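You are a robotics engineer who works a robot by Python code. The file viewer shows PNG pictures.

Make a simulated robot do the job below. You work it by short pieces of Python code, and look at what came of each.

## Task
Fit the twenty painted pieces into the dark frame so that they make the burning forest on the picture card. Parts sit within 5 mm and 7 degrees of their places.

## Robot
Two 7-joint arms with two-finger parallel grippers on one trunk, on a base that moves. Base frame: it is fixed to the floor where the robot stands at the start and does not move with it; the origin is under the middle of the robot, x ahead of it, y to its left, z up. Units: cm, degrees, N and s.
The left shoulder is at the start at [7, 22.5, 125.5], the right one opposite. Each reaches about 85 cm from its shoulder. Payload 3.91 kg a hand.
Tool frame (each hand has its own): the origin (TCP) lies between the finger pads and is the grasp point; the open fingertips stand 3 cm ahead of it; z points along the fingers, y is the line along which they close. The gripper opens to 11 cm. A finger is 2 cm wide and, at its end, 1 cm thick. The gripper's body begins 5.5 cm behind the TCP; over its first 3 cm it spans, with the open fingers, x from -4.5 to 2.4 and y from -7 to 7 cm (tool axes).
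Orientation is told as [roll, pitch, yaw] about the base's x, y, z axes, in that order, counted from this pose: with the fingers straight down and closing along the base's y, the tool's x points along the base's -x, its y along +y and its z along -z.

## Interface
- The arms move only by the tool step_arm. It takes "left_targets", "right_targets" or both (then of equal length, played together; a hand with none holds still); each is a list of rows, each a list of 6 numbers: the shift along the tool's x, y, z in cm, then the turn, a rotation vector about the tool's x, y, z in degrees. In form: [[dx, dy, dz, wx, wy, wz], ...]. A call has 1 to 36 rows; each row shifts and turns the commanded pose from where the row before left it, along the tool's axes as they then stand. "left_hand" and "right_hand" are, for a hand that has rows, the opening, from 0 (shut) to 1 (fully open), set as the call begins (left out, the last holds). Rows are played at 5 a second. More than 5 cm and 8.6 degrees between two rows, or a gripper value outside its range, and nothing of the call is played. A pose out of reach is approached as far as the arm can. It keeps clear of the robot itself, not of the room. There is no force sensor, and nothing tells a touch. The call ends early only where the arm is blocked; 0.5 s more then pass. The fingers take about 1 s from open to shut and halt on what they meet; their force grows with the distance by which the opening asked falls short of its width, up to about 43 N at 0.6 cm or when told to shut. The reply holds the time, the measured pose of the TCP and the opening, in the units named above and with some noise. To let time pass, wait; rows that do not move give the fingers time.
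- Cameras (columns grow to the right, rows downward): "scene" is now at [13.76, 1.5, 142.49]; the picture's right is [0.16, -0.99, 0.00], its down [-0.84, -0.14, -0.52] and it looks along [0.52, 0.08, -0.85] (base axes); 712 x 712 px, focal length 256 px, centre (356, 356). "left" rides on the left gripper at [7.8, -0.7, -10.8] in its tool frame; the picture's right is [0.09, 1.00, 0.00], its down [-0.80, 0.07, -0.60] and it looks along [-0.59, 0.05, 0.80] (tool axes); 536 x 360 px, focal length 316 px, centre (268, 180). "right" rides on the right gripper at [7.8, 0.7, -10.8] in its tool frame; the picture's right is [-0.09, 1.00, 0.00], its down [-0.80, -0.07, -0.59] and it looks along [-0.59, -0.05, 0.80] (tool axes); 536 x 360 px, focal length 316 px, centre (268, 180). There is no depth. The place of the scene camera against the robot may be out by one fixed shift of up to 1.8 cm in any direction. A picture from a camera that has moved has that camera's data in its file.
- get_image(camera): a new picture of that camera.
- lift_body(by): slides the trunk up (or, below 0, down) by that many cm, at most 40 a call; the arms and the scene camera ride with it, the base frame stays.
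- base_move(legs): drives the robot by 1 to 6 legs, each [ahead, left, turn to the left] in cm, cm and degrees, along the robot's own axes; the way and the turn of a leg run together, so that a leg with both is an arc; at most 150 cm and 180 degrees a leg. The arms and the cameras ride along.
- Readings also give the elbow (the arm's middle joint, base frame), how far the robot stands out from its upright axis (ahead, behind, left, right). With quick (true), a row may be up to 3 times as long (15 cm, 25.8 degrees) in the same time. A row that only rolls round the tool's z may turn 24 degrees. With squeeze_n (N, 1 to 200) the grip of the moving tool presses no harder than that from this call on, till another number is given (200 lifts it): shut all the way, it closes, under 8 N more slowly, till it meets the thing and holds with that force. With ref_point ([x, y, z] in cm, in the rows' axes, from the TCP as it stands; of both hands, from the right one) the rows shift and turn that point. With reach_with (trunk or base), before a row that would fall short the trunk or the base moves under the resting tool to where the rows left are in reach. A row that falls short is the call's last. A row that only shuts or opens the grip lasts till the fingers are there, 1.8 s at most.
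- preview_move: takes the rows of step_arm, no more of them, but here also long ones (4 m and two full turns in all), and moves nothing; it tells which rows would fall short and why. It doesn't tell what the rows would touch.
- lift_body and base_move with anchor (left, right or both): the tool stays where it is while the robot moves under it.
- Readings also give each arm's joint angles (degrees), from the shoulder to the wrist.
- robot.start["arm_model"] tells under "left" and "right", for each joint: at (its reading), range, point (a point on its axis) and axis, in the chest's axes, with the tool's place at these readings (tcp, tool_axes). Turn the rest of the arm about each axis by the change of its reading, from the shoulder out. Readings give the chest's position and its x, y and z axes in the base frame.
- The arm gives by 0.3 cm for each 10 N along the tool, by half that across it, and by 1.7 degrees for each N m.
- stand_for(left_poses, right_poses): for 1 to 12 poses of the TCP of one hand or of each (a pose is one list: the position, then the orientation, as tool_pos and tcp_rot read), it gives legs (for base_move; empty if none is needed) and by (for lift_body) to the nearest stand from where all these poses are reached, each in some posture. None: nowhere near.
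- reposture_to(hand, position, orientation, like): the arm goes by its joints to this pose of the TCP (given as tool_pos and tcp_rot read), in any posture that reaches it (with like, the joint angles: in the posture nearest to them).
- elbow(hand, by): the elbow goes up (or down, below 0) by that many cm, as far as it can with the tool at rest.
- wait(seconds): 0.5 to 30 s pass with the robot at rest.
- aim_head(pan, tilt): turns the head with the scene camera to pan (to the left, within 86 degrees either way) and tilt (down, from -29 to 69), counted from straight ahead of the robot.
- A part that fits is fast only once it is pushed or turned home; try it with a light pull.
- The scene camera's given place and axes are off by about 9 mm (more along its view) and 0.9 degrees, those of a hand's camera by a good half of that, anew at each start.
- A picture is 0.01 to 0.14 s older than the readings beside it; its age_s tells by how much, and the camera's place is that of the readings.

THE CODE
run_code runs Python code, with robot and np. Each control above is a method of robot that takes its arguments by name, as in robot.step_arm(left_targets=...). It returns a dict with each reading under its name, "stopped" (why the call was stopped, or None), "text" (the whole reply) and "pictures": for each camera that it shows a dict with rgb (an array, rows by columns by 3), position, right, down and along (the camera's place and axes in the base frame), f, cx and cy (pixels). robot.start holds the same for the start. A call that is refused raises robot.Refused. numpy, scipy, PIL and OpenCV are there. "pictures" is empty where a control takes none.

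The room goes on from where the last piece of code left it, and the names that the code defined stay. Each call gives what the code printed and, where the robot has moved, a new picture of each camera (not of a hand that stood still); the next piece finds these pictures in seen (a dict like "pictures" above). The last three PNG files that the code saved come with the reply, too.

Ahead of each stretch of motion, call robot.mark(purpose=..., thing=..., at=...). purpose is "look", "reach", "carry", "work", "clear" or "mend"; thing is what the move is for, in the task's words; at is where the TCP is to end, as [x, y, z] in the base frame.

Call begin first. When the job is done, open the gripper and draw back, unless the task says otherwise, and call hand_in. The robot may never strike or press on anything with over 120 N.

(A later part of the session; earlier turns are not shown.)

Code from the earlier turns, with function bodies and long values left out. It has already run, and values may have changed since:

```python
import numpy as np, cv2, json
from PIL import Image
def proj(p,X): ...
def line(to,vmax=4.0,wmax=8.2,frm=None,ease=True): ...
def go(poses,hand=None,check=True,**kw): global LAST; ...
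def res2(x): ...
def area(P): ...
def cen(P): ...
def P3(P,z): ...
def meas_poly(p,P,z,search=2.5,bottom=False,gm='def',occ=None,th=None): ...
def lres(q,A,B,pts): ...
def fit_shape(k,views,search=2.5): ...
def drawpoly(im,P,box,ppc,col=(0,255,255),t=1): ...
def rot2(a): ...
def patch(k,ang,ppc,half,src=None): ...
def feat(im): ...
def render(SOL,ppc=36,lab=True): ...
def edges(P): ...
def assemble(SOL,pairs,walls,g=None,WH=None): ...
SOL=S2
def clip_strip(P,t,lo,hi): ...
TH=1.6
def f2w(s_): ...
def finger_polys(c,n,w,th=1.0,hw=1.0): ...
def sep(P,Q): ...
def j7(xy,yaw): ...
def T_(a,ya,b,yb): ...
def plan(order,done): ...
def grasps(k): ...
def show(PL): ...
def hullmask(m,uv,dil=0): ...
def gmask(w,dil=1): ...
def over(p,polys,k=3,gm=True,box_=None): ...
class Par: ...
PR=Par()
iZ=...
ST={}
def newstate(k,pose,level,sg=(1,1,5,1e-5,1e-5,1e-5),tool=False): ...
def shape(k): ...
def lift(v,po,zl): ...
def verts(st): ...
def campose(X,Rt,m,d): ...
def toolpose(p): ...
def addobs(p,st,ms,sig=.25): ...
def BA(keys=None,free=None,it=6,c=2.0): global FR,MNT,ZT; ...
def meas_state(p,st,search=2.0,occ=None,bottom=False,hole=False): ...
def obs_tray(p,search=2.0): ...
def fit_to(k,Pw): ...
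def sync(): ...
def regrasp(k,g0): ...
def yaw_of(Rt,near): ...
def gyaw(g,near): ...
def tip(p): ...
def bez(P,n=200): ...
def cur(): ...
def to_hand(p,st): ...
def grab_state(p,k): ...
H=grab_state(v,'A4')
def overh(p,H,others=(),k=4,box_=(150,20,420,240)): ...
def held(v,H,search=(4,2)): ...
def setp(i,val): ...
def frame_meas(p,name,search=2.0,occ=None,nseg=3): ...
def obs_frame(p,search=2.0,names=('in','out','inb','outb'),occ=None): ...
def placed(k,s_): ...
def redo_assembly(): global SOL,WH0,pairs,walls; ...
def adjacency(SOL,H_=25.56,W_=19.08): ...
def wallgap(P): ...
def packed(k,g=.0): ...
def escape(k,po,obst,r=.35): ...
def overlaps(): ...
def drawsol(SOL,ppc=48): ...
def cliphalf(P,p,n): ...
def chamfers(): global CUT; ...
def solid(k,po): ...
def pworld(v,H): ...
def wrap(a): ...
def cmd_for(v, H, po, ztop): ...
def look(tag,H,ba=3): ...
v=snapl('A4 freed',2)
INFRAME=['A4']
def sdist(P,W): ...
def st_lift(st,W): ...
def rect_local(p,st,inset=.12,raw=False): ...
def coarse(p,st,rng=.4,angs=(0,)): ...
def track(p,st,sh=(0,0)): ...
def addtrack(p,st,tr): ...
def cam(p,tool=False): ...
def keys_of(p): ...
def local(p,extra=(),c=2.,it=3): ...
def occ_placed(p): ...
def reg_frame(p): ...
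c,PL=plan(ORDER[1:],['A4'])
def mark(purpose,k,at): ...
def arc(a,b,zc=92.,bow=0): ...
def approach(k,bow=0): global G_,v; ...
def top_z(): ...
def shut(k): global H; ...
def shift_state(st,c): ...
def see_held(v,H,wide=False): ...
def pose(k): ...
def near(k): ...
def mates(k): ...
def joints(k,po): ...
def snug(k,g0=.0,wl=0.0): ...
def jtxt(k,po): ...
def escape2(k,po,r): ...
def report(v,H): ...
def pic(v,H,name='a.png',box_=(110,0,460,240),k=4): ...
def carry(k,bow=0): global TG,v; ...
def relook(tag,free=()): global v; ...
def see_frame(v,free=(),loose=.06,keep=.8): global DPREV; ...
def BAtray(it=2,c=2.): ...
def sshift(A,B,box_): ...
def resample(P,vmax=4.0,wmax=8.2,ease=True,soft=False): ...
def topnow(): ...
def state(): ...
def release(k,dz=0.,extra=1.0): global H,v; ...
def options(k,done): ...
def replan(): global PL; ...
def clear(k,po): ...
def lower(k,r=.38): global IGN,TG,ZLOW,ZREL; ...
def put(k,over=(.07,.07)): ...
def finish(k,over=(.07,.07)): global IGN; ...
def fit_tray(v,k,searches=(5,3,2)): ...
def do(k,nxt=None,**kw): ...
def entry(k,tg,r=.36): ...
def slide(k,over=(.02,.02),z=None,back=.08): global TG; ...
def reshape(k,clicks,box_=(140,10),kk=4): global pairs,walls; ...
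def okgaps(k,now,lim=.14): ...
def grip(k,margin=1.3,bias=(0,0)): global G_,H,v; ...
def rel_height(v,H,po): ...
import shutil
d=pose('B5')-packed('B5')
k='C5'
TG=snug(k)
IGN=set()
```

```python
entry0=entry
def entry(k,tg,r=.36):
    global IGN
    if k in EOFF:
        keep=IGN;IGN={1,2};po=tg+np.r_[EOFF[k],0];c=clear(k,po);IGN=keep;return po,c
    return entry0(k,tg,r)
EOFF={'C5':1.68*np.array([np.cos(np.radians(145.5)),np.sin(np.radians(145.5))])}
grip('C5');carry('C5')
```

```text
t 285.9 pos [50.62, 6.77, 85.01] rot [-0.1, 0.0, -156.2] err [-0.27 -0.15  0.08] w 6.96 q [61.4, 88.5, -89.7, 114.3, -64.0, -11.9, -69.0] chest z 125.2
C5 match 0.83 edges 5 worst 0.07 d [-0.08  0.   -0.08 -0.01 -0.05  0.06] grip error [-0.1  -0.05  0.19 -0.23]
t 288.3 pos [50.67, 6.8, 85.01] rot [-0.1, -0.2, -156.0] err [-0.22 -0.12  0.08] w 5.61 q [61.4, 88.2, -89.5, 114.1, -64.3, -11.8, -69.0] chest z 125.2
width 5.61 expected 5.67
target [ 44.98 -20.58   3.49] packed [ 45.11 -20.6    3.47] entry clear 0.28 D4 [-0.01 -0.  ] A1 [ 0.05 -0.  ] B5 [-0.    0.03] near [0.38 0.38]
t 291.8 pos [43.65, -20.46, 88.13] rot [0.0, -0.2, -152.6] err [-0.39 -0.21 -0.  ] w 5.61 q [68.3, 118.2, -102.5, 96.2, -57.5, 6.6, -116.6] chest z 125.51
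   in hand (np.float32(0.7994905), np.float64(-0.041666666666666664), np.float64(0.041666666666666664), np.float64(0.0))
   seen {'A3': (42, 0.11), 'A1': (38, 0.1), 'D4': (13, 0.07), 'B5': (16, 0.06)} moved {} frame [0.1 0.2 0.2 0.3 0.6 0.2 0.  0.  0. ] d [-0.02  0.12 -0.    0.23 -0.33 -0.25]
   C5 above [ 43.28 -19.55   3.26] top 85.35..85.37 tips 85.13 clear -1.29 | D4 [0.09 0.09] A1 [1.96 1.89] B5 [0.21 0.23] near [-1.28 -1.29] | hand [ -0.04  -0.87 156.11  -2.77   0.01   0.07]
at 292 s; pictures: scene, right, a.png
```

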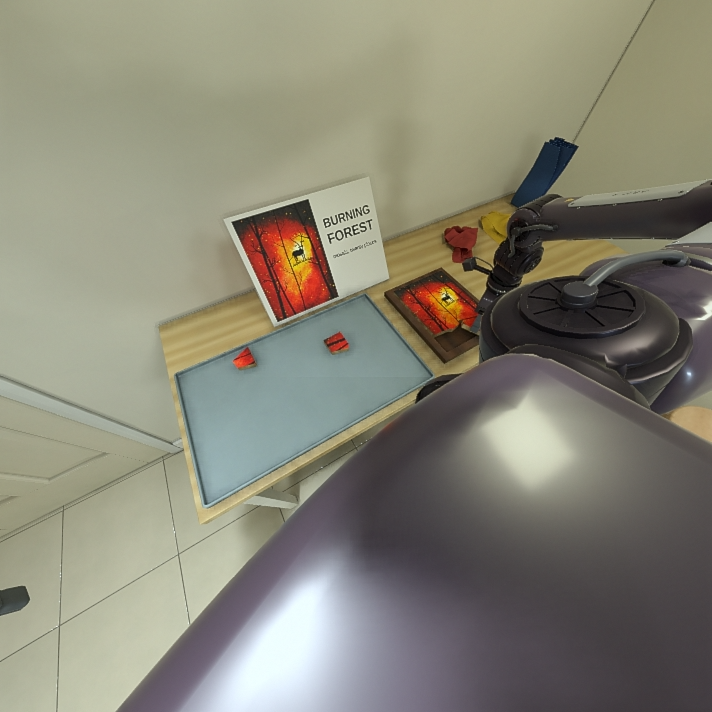

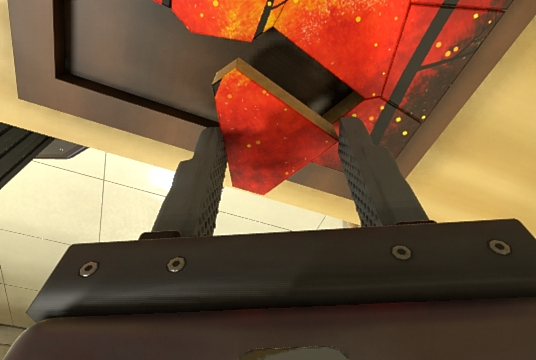

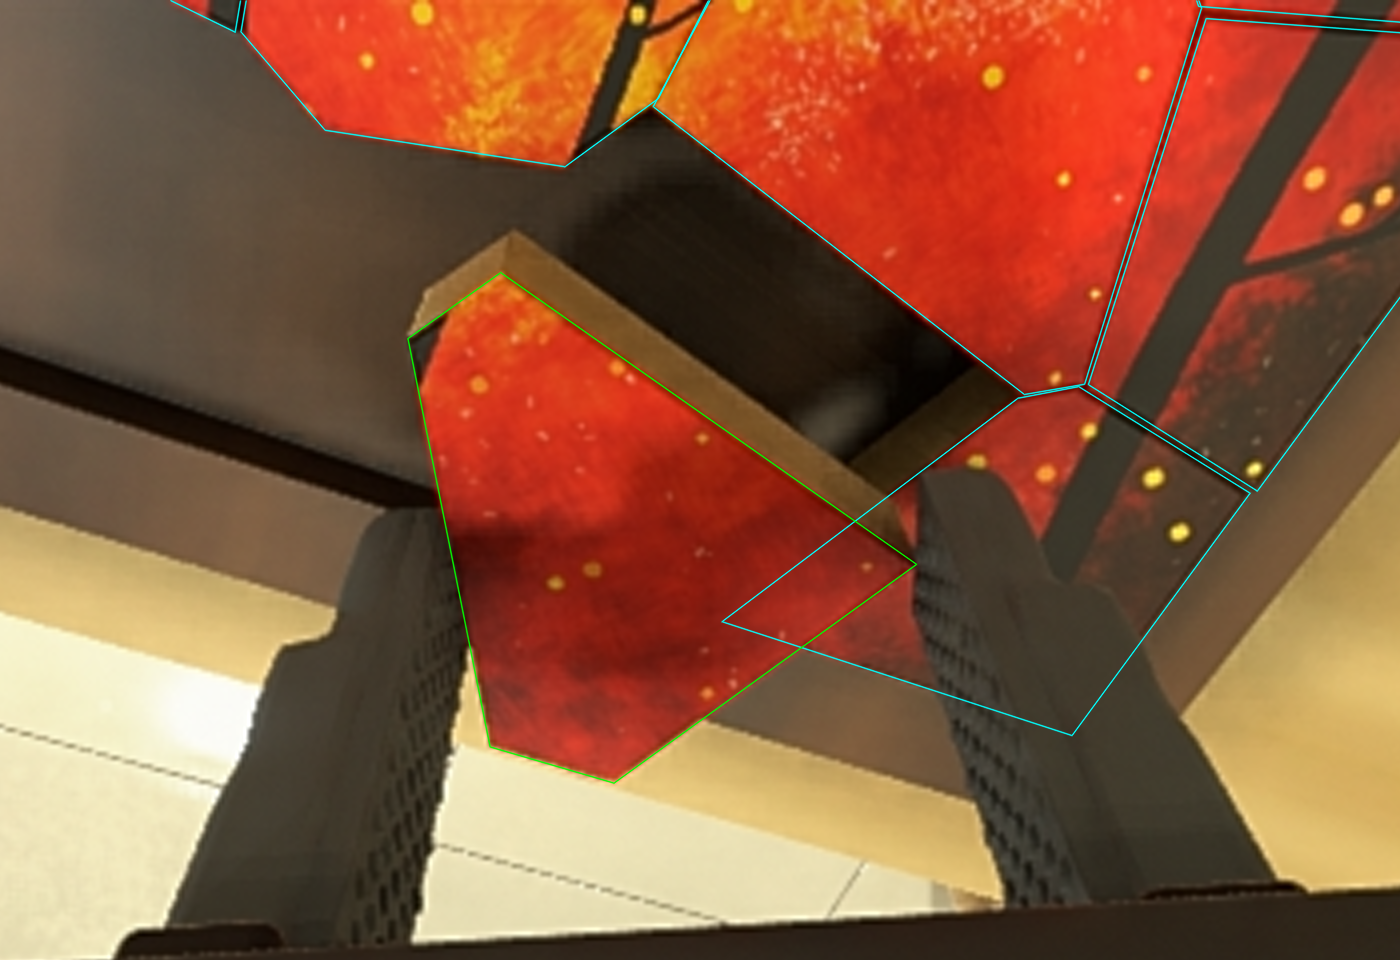

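```python
k='C5';IGN={1,2};TG=snug(k);en,c=entry(k,TG);ZREL=rel_height(v,H,TG);ZLOW=PR.x[iZ['rim']]+TH+.16
to=cmd_for(v,H,en,ZLOW);a=cur();print(to-a,ZREL,ZLOW,c);mark('carry',k,to)
b=np.r_[to[:2],a[2]-.2,to[3]];go([b]+list(line(to,.7,frm=b)))
now=relook('low');pic(v,H);print(topnow(),{o:round(sep(solid(k,now),solid(o,pose(o))),2) for o in near(k)},now-TG)
```

```text
[ 0.33 -0.08 -1.37  0.17] 83.45575654163902 83.99125917912752 0.28183437956927726
t 292.7 pos [44.16, -20.38, 86.79] rot [0.0, -0.2, -152.6] err [-0.21 -0.06  0.03] w 5.61 q [68.1, 115.9, -104.4, 94.4, -55.2, 6.7, -116.1] chest z 125.51
   seen {'B2': (9, 0.43), 'A3': (42, 0.1), 'A1': (44, 0.08), 'D4': (21, 0.04)} moved {'B2': [0.02, -0.04, 0.15]} frame [0.1 0.2 0.3 0.6 0.3 0.2 0.1 0.1] d [-0.01  0.06 -0.01  0.14 -0.24 -0.17]
   C5 low [ 43.79 -19.52   3.38] top 84.02..84.03 tips 83.78 clear 0.08 | D4 [-0.21 -0.21] A1 [1.46 1.4 ] B5 [0.44 0.47] near [-0.77 -0.78] | hand [ -0.04  -0.87 156.15  -2.76   0.02   0.09]
[84.02 84.02 84.02 84.03 84.02] {'A3': np.float64(2.22), 'A1': np.float64(1.41), 'D4': np.float64(0.08), 'B5': np.float64(0.45)} [-1.2   1.05 -0.04]
at 293 s; pictures: scene, right, a.png
```

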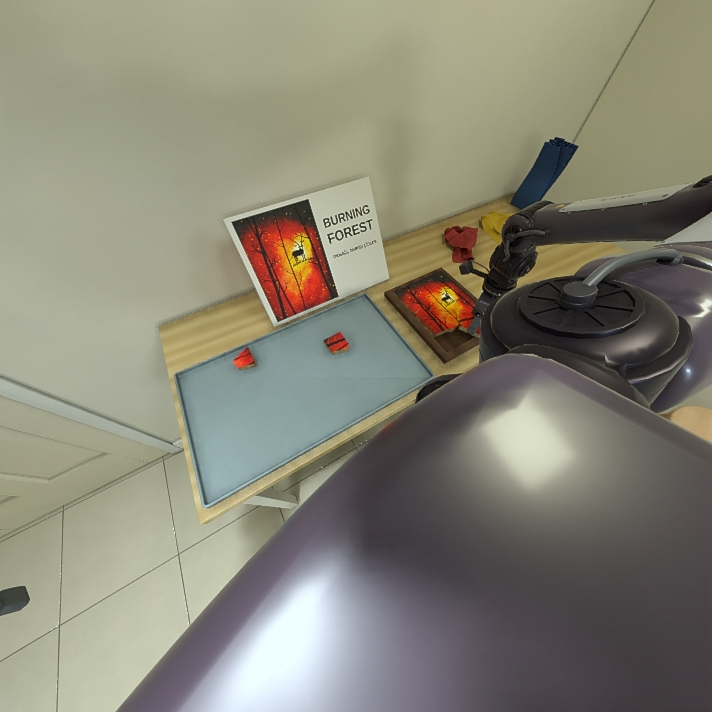

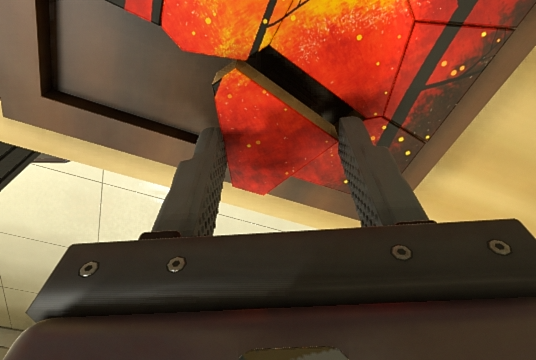

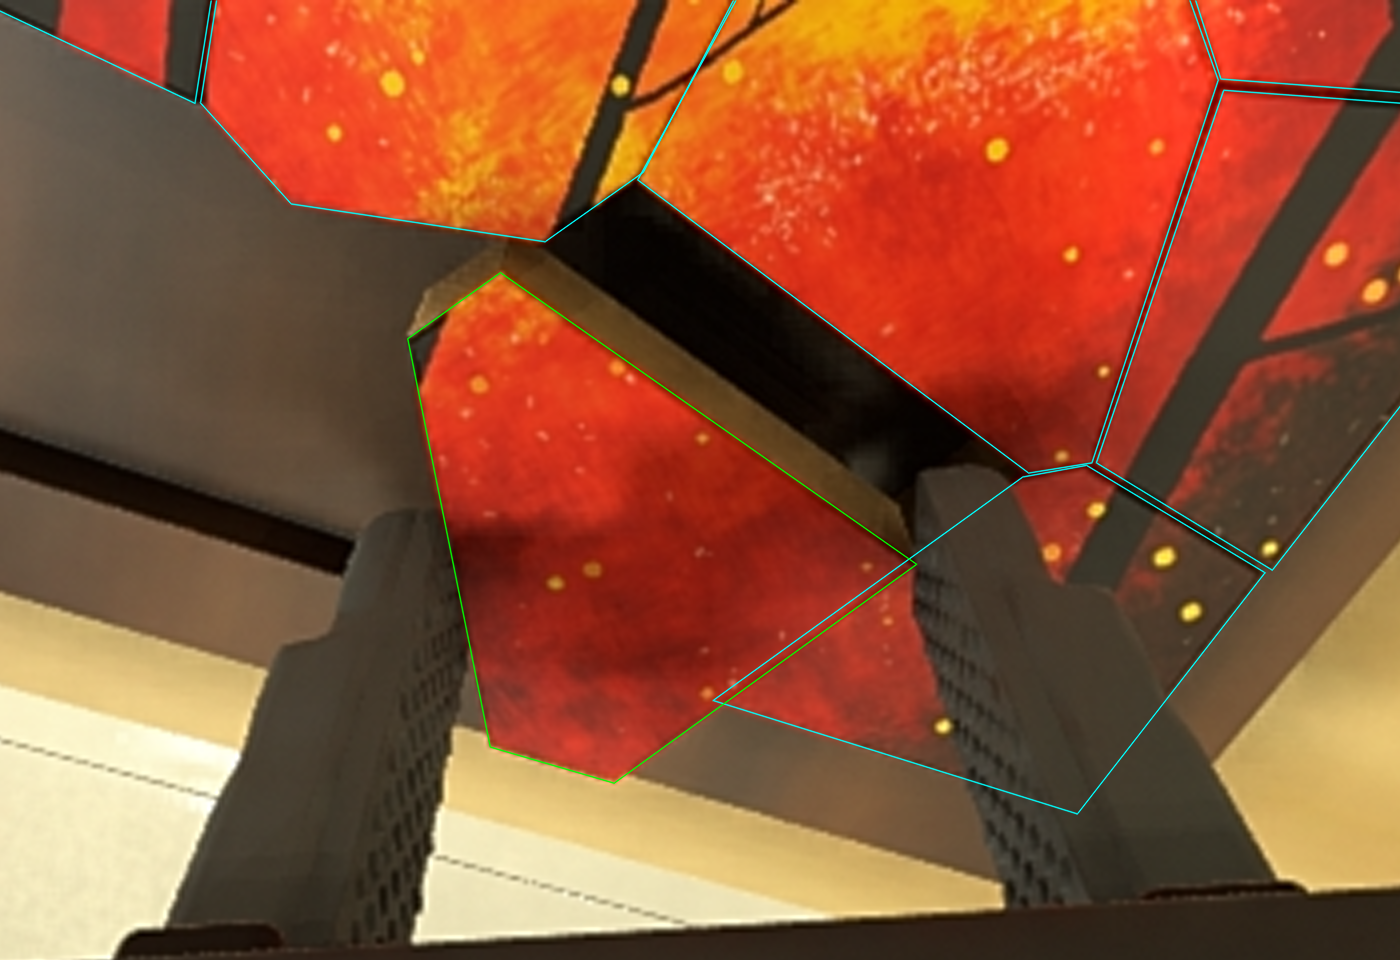

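```python
zt=topnow().mean();a=cur()
P=[cmd_for(v,H,TG+[dx,dy,0],zt) for dx,dy in [(-1.2,.78),(-1.18,.56),(-.95,.42),(-.65,.26),(-.35,.1),(-.05,-.04),(.14,-.13)]]
e=cmd_for(v,H,TG+[.07,-.07,0],ZREL+.05)
print([(p-a).round(2).tolist() for p in P],e-a);mark('work',k,e)
go(P+[P[-1],(P[-1]+e)/2,e])
now=relook('slid',near(k));pic(v,H);print(topnow(),wallgap(solid(k,now)),now-packed(k))
```

```text
[[-0.0, -0.27, 0.0, 0.04], [0.02, -0.49, 0.0, 0.04], [0.25, -0.63, 0.0, 0.04], [0.55, -0.79, 0.0, 0.04], [0.85, -0.95, 0.0, 0.04], [1.15, -1.09, 0.0, 0.04], [1.34, -1.18, 0.0, 0.04]] [ 1.27 -1.12 -0.51  0.04]
t 295.0 pos [45.17, -21.64, 86.31] rot [-0.1, -0.2, -152.8] err [-0.47 -0.19  0.06] w 5.61 q [67.4, 113.2, -104.7, 89.8, -54.5, 8.7, -117.2] chest z 125.51
   seen {'B2': (12, 0.11), 'A3': (37, 0.11), 'A1': (44, 0.07), 'D4': (29, 0.06)} moved {'A1': [0.02, -0.02, -0.56]} frame [0.1 0.2 0.3 0.4 0.1 0.1 0.1 0.1] d [ 0.12  0.12 -0.01  0.11 -0.29 -0.04]
   C5 slid [ 44.94 -20.73   3.31] top 83.54..83.55 tips 83.30 clear -0.16 | D4 [0.15 0.16] A1 [0.07 0.06] B5 [-0.16 -0.14] near [0.33 0.33] | hand [ -0.04  -0.87 156.15  -2.76   0.05   0.09]
[83.55 83.54 83.54 83.55 83.55] [19.46  9.33  0.33  3.63] [-0.17 -0.12 -0.16]
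at 295 s; pictures: scene, right, a.png
```

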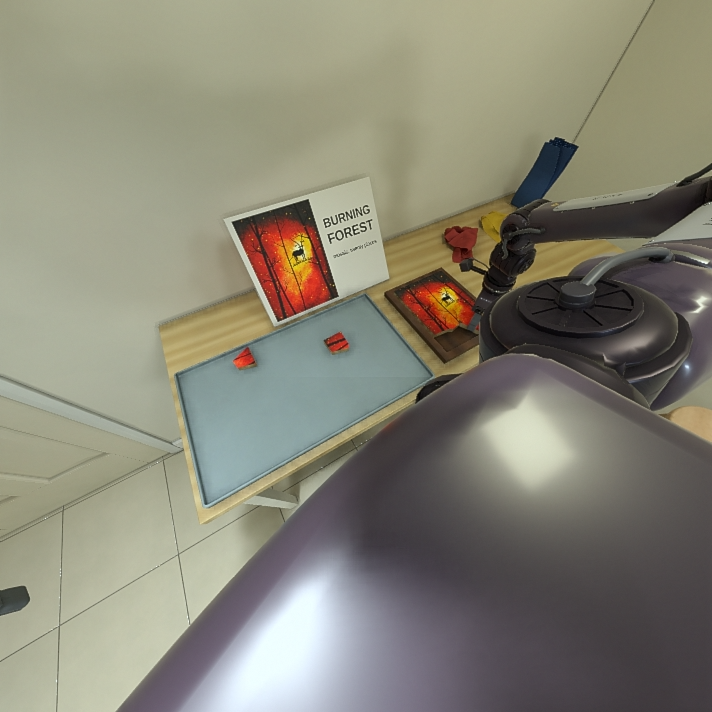

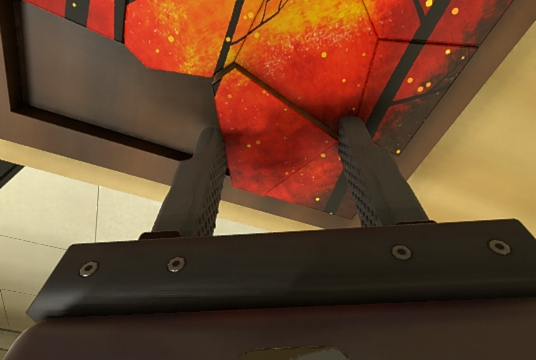

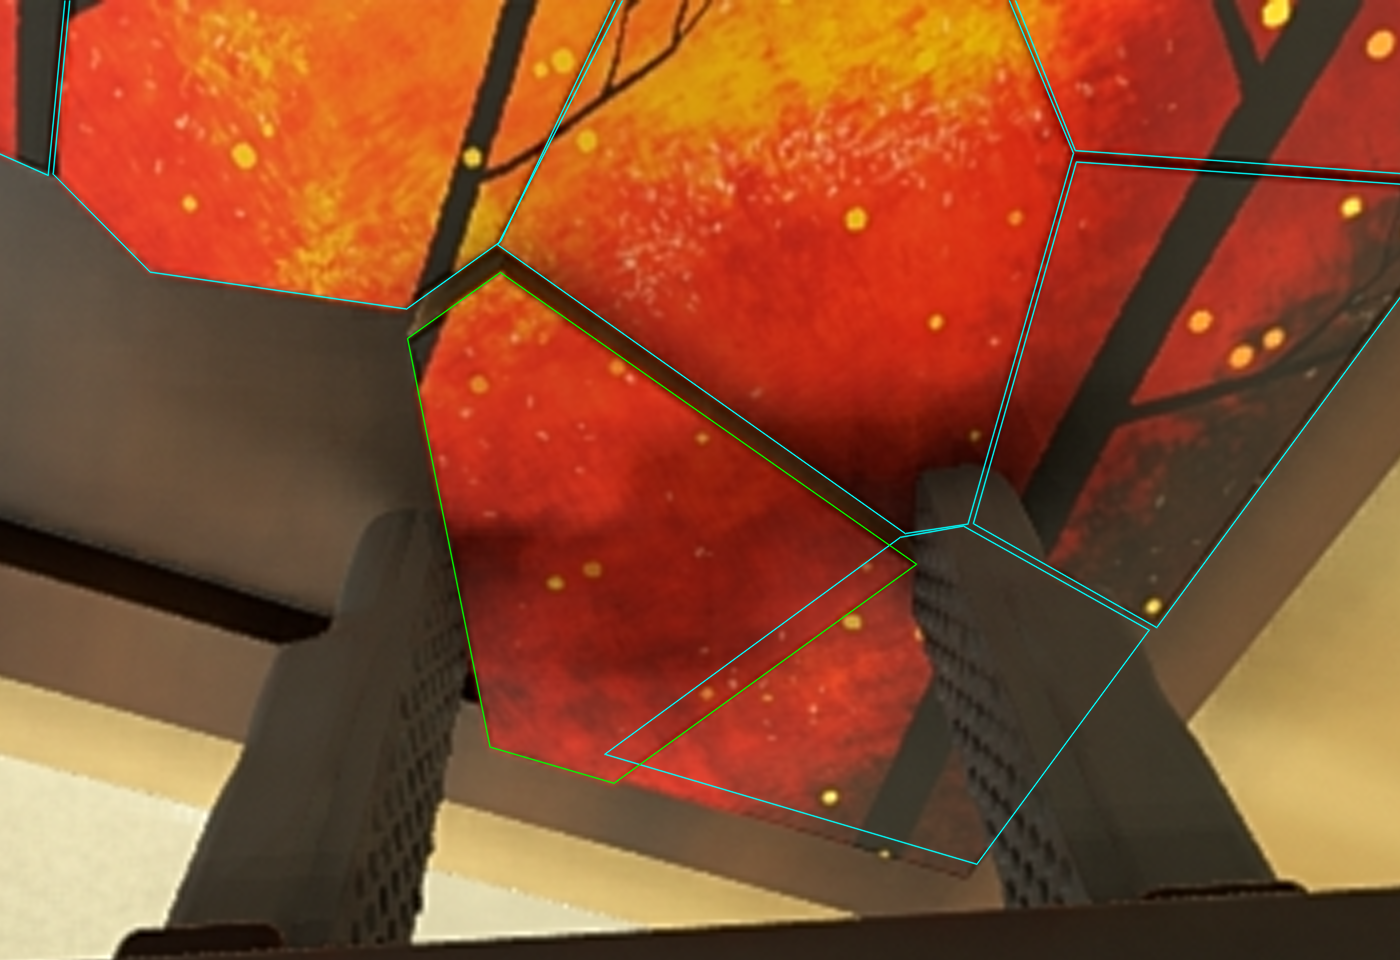

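```python
IGN=set()
c=coarse(v,ST['B5'],.5,(-3,-1.5,0,1.5,3));print(c);
if c[0]>.6: shift_state(ST['B5'],c)
release('C5',dz=0.);state()
```

```text
(np.float32(0.8197746), np.float64(-0.3333333333333333), np.float64(0.0), 0)
t 296.2 pos [45.2, -21.65, 86.3] rot [-0.2, -0.3, -152.8] err [-0.44 -0.2   0.05] w 6.6 q [67.4, 113.1, -104.6, 89.8, -54.6, 8.7, -117.1] chest z 125.51
   seen {'B2': (17, 0.07), 'A3': (37, 0.13), 'A1': (49, 0.06), 'D4': (29, 0.06), 'B5': (37, 0.05)} moved {} frame [0.1 0.2 0.2 0.3 0.1 0.1 0.1 0.2] d [ 0.13  0.11 -0.01  0.13 -0.32 -0.02]
   C5 laid [ 44.95 -20.73   3.35] match 0.81 shift on release [ 0.01 -0.    0.04] dz,tilt [0.04 0.19 0.18] | D4 [0.15 0.15] A1 [0.07 0.06] B5 [0.04 0.06] near [0.35 0.34]
A3 vs packed [-0.1  -0.05 -0.1 ] B2 [0.09 0.11] B5 [0.44 0.43] A1 [0.05 0.06] right [-0.04 -0.04]
A1 vs packed [-0.06  0.01 -0.33] A3 [0.06 0.05] B2 [0.03 0.06] C1 [0. 0.] C3 [ 0.05 -0.04] D4 [ 0.07 -0.01] C5 [0.06 0.07] B5 [0.36 0.34]
D4 vs packed [-0.08  0.03  0.63] A1 [-0.01  0.07] C2 [0.03 0.04] C3 [-0.02 -0.03] C5 [0.15 0.15]
C2 vs packed [-0.17  0.07  0.21] D4 [0.04 0.03] A5 [0.1  0.08] left [0.36 0.37]
B5 vs packed [-0.52 -0.01 -0.16] C5 [0.06 0.04] A1 [0.34 0.37] A3 [0.43 0.44] near [ 0.01 -0.01] right [0.02 0.  ]
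C5 vs packed [-0.16 -0.13 -0.12] D4 [0.15 0.15] A1 [0.07 0.06] B5 [0.04 0.06] near [0.35 0.34]
at 296 s; pictures: scene, right, a.png
```

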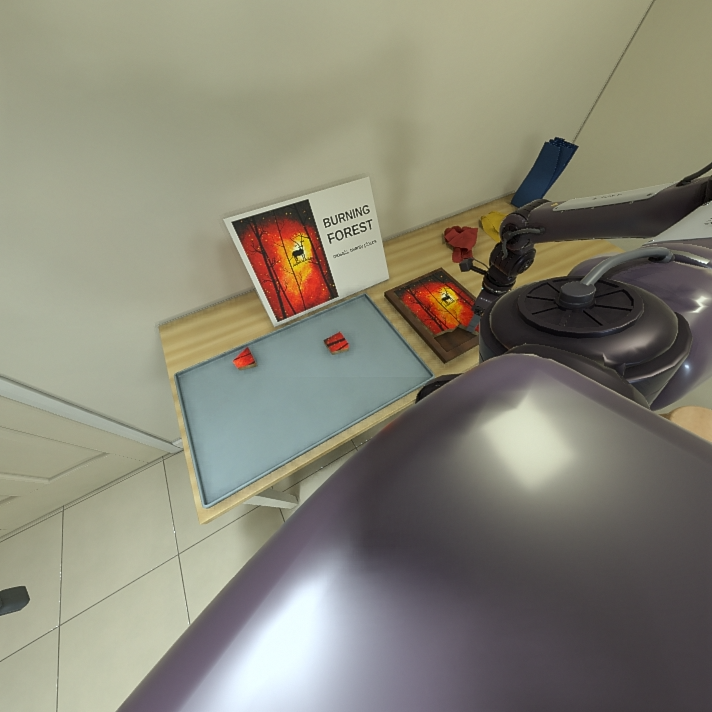

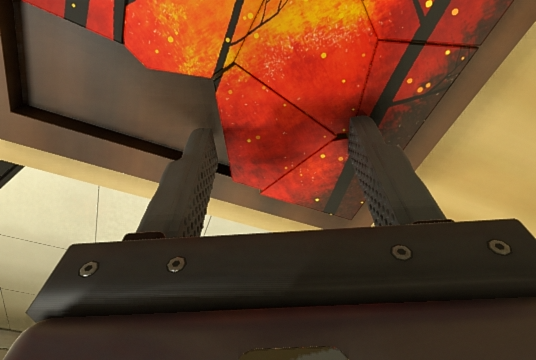

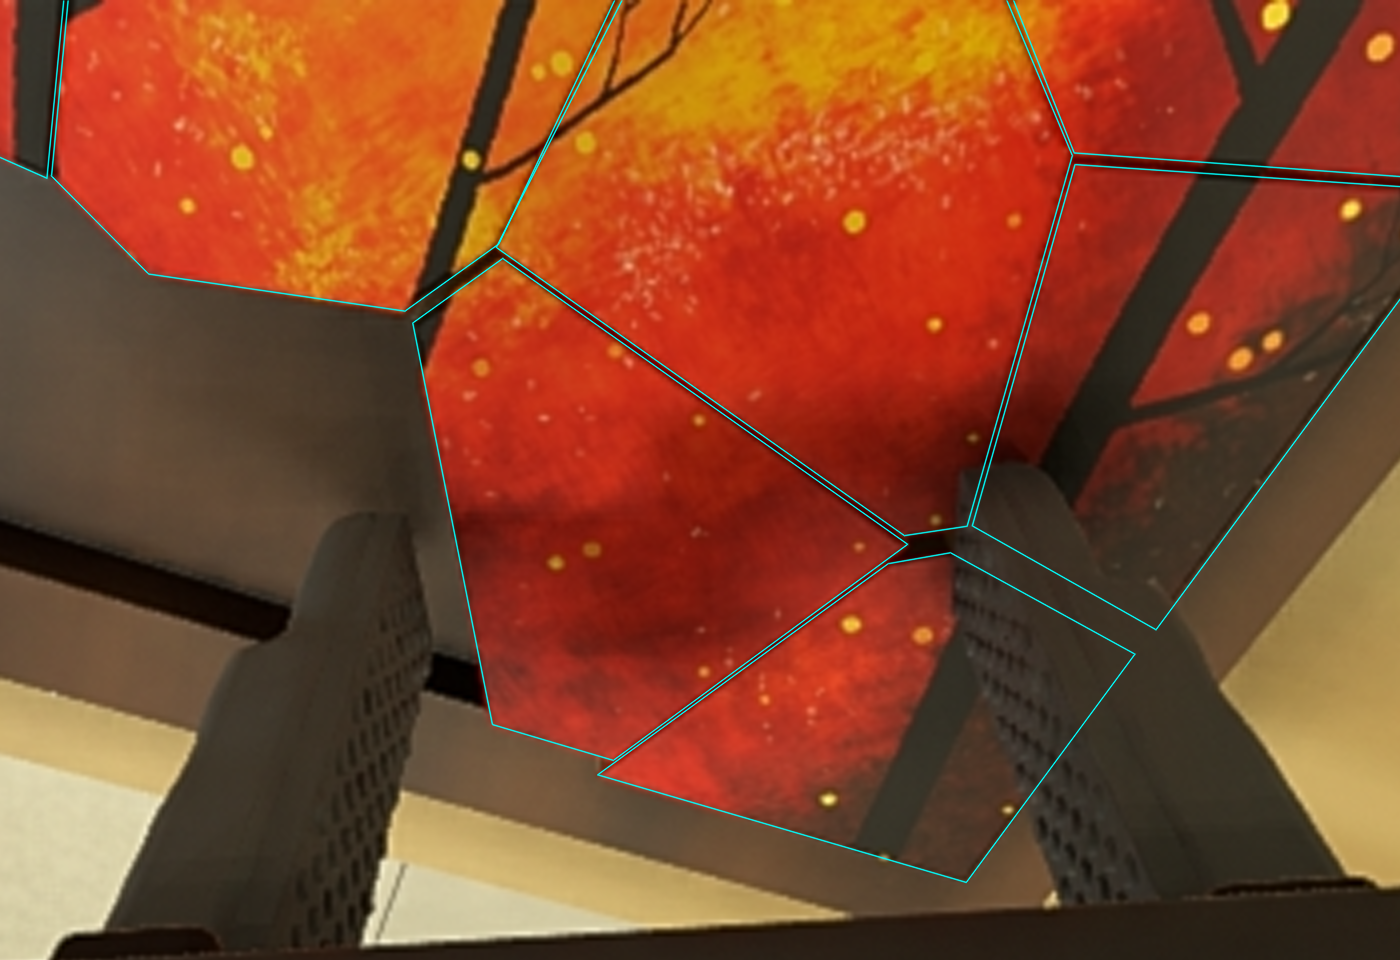

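```python
replan();show(PL)
for k in ['A2','B4']:
    for o in options(k,INFRAME+(['A2'] if k=='B4' else [])):
        g=o['g'];print(' ',k,'e%d %s%d w %.2f al %.0f off %.2f mg %.2f'%(g['e'],g['kind'],g['far'],g['w'],g['al'],g['off'],g['mg']),'yaw %.0f -> %.0f'%(o['y0'],o['y1']),'free' if o['free'] else 'DROP','clear %.1f'%o['cl'])
approach('A2')
q=cam(v);print(((proj(q,verts(ST['A2']))-(140,10))*4).round())
Image.fromarray(overh(v,None,[],4,(140,10,430,235))).save('b.png')
```

```text
A2 e2 v1 w 5.80 al 0 off -0.38 yaw -241 -> -333 DROP clear 9.0
B4 e4 e2 w 5.57 al 5 off 0.03 yaw -355 -> -268 DROP clear 9.0
  A2 e2 v1 w 5.80 al 0 off -0.38 mg 0.76 yaw -241 -> -333 DROP clear 9.0
  A2 e2 v1 w 5.80 al 0 off -0.38 mg 0.76 yaw -61 -> -153 DROP clear 9.0
  A2 e1 v3 w 5.12 al 0 off 0.69 mg 0.72 yaw -177 -> -268 DROP clear 9.0
  A2 e0 v2 w 6.21 al 0 off 0.87 mg 0.71 yaw -282 -> -373 DROP clear 9.0
  A2 e0 v2 w 6.21 al 0 off 0.87 mg 0.71 yaw -102 -> -193 DROP clear 9.0
  B4 e4 e2 w 5.57 al 5 off 0.03 mg 1.70 yaw -355 -> -268 DROP clear 9.0
t 301.1 pos [65.45, 40.61, 87.3] rot [0.1, -0.2, 119.2] err [ 0.   -0.02  0.08] w 7.43 q [87.4, 17.4, -112.1, 59.3, -68.8, 9.5, 36.9] chest z 125.74
A2 edges 4 of 4 worst 0.2 d [-0.01 -0.09 -0.04 -0.05  0.02 -0.05]
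[[573. 639.]
 [786. 406.]
 [327. 237.]
 [392. 614.]]
at 301 s; pictures: scene, right, a.png, b.png
```

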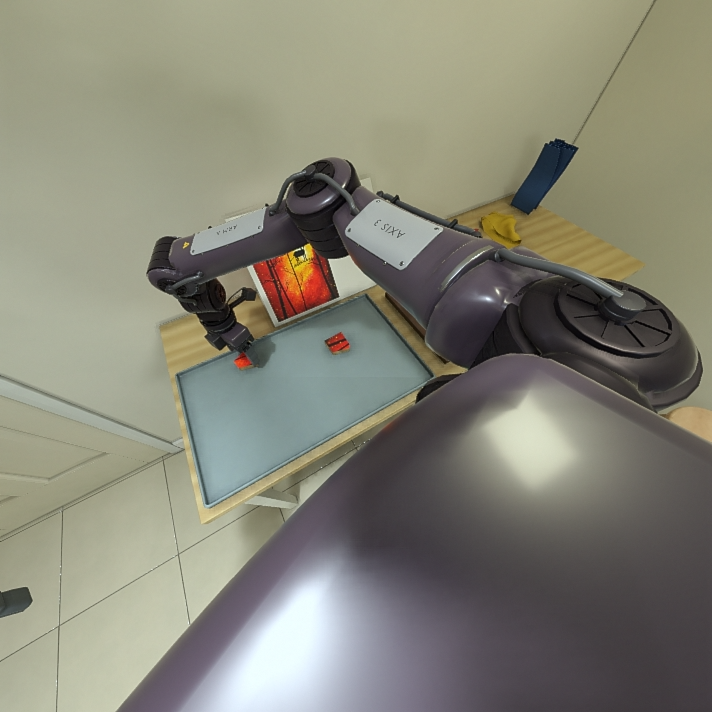

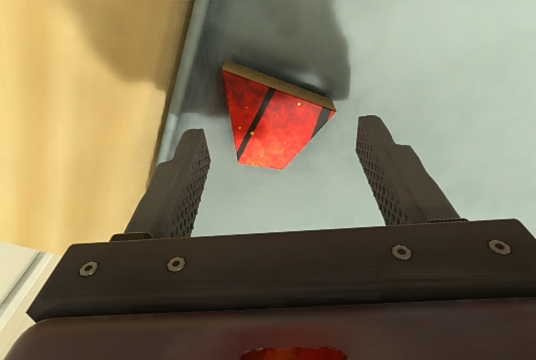

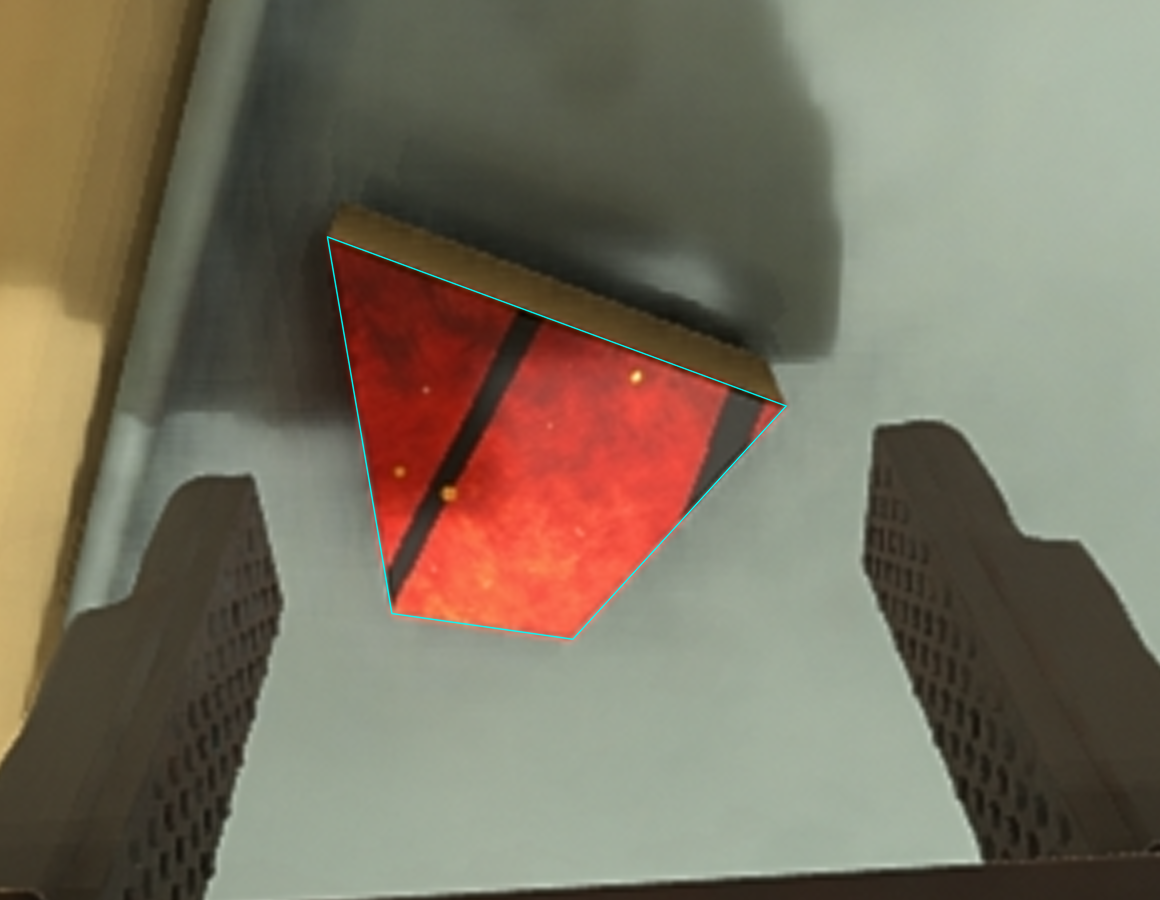

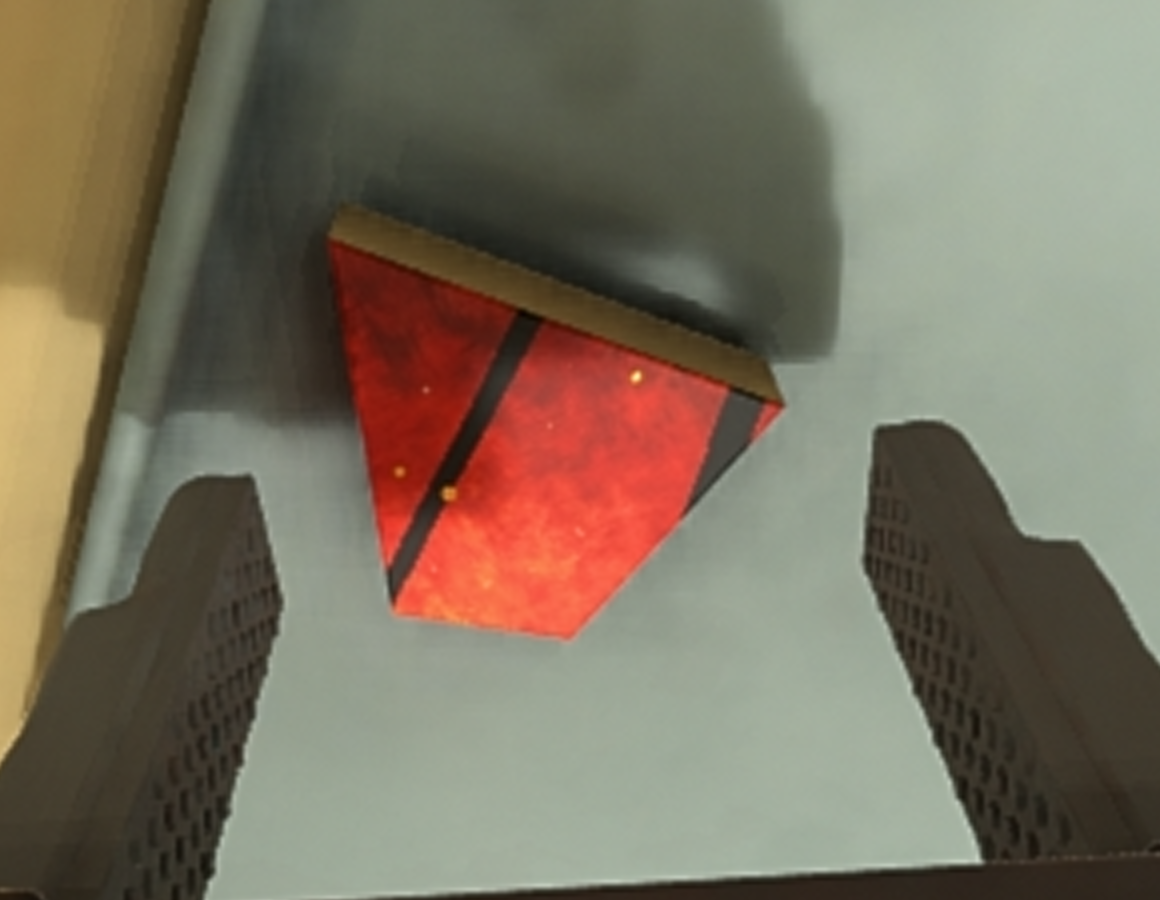

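```python
IGN={1,2};TG=snug('A2');en,c=entry0('A2',TG);print(TG,en-TG,c);EOFF['A2']=(en-TG)[:2];IGN=set()
grip('A2');carry('A2')
```

```text
[ 43.86 -16.57 -91.42] [-0.33  0.14  0.  ] 0.27471964053067155
t 302.4 pos [65.18, 40.22, 84.65] rot [0.3, -0.1, 118.6] err [-0.17 -0.26 -0.04] w 7.11 q [84.6, 16.8, -112.7, 57.4, -66.5, 8.5, 36.5] chest z 125.74
A2 match 0.92 edges 4 worst 0.24 d [ 0.06 -0.07  0.01 -0.04  0.01  0.03] grip error [-0.11 -0.23 -0.08 -0.33]
t 304.1 pos [65.14, 40.3, 84.62] rot [0.2, -0.3, 118.6] err [-0.21 -0.18 -0.07] w 5.7 q [84.5, 16.9, -112.6, 57.3, -66.4, 8.5, 36.4] chest z 125.74
width 5.7 expected 5.8
target [ 43.86 -16.57 -91.46] packed [ 43.94 -16.48 -91.65] entry clear 0.27 C5 [-0.    0.01] D4 [ 0.05 -0.  ] near [0.43 0.45]
t 309.3 pos [42.52, -15.94, 87.94] rot [0.0, 0.3, 26.9] err [-0.21 -0.21  0.08] w 5.7 q [76.4, 121.4, -106.2, 105.2, -61.5, -0.3, 67.6] chest z 125.37
   in hand (np.float32(0.92687), np.float64(-0.16666666666666666), np.float64(-0.08333333333333333), np.float64(0.0))
   seen {'A3': (33, 0.05), 'B5': (44, 0.07), 'C5': (28, 0.14)} moved {'B5': [0.03, -0.01, -0.01], 'C5': [0.04, -0.01, 0.06]} frame [0.4 0.1 0.5 0.6 0.7 0.1 0.9 0.3] d [-0.16 -0.01 -0.12  0.21 -0.01 -0.07]
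   A2 above [ 43.19 -16.35 -92.09] top 85.29..85.33 tips 84.82 clear -0.25 | C5 [0.57 0.52] D4 [0.66 0.58] near [-0.2  -0.25] | hand [   0.57   -0.74 -118.91   -2.51   -0.1    -0.35]
at 309 s; pictures: scene, right, a.png
```

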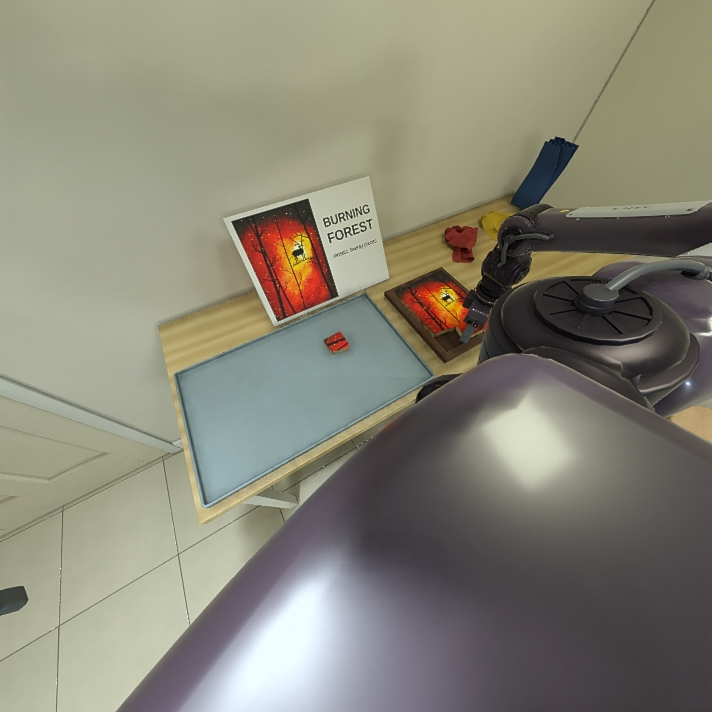

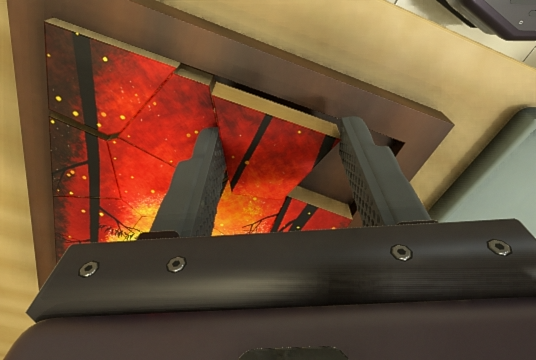

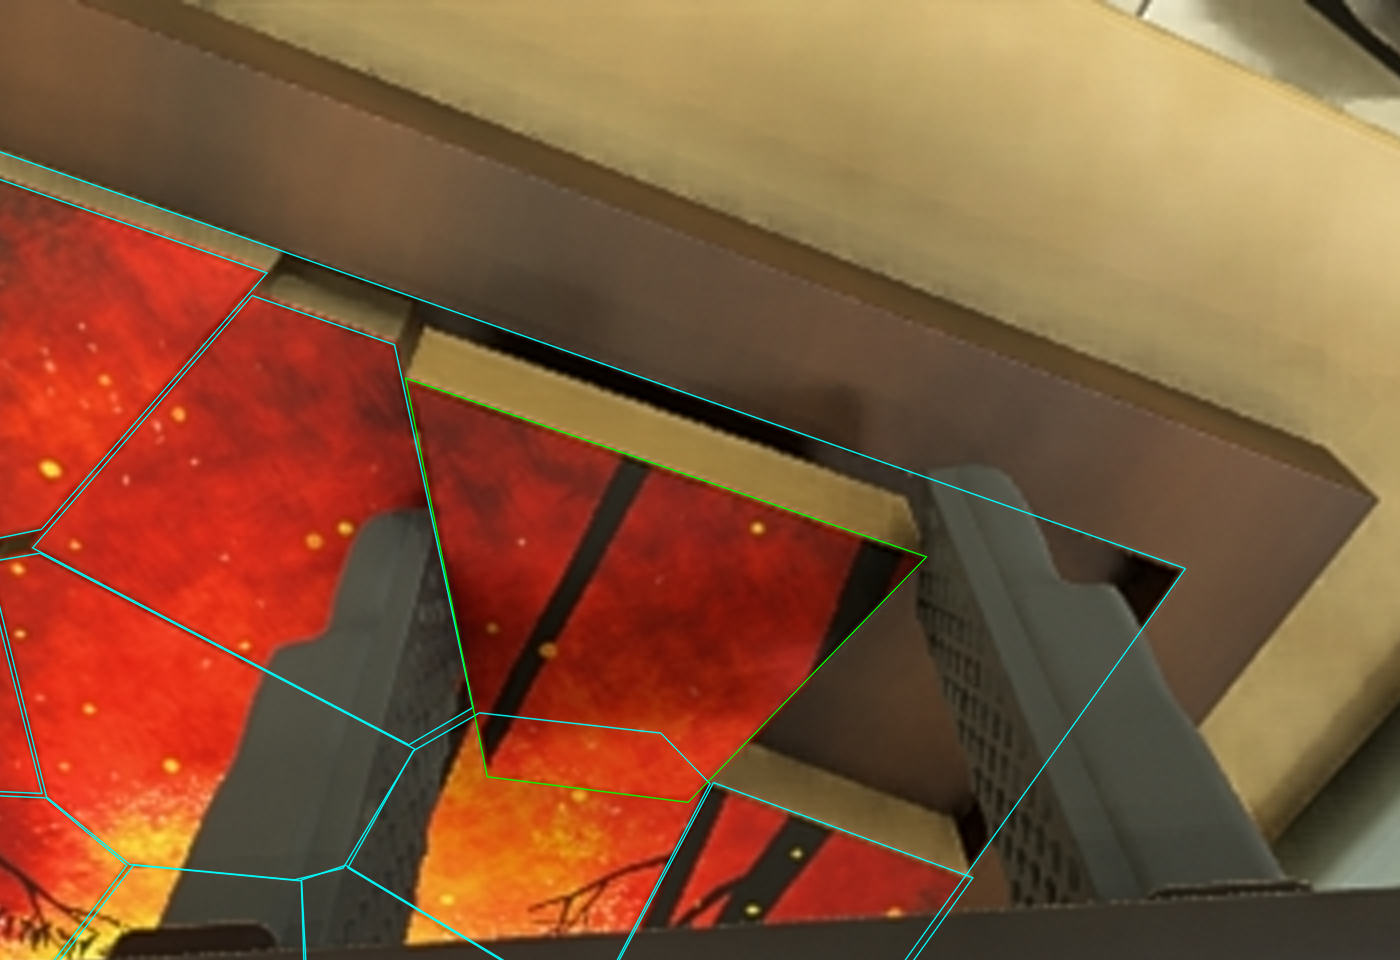

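```python
k='A2';IGN={1,2};TG=snug(k);en,c=entry(k,TG);ZREL=rel_height(v,H,TG);ZLOW=PR.x[iZ['rim']]+TH+.16
to=cmd_for(v,H,en+[-.08,0,0],ZLOW);a=cur();print(to-a,ZREL,ZLOW,c);mark('carry',k,to)
b=np.r_[to[:2],a[2]-.2,to[3]];go([b]+list(line(to,.7,frm=b)))
now=relook('low');pic(v,H);print(topnow(),{o:round(sep(solid(k,now),solid(o,pose(o))),2) for o in near(k)},now-TG)
```

```text
[ 0.26 -0.12 -1.32  0.66] 83.70778723133783 83.99125917912752 0.27505695379232775
t 310.3 pos [42.79, -16.09, 86.66] rot [0.2, 0.4, 27.4] err [-0.2  -0.24  0.12] w 5.7 q [76.3, 119.6, -108.4, 103.6, -59.2, -0.3, 67.2] chest z 125.37
   seen {'B2': (32, 0.08), 'A3': (42, 0.05), 'A1': (30, 0.12), 'D4': (22, 0.2), 'B5': (52, 0.06), 'C5': (29, 0.11)} moved {'A1': [0.03, -0.0, 0.03], 'D4': [0.04, -0.02, 0.01]} frame [0.5 0.1 0.5 0.6 0.3 0.3 0.5 0.9 0.3] d [-0.14  0.09 -0.11 -0.01  0.12 -0.04]
   A2 low [ 43.47 -16.4  -91.59] top 84.00..84.07 tips 83.55 clear 0.37 | C5 [0.37 0.37] D4 [0.42 0.36] near [0.05 0.06] | hand [   0.58   -0.74 -118.95   -2.51   -0.12   -0.26]
[84.   84.04 84.07 84.01] {'A1': np.float64(1.65), 'D4': np.float64(0.37), 'C2': np.float64(1.28), 'C5': np.float64(0.37)} [-0.39  0.2  -0.17]
at 310 s; pictures: scene, right, a.png
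```

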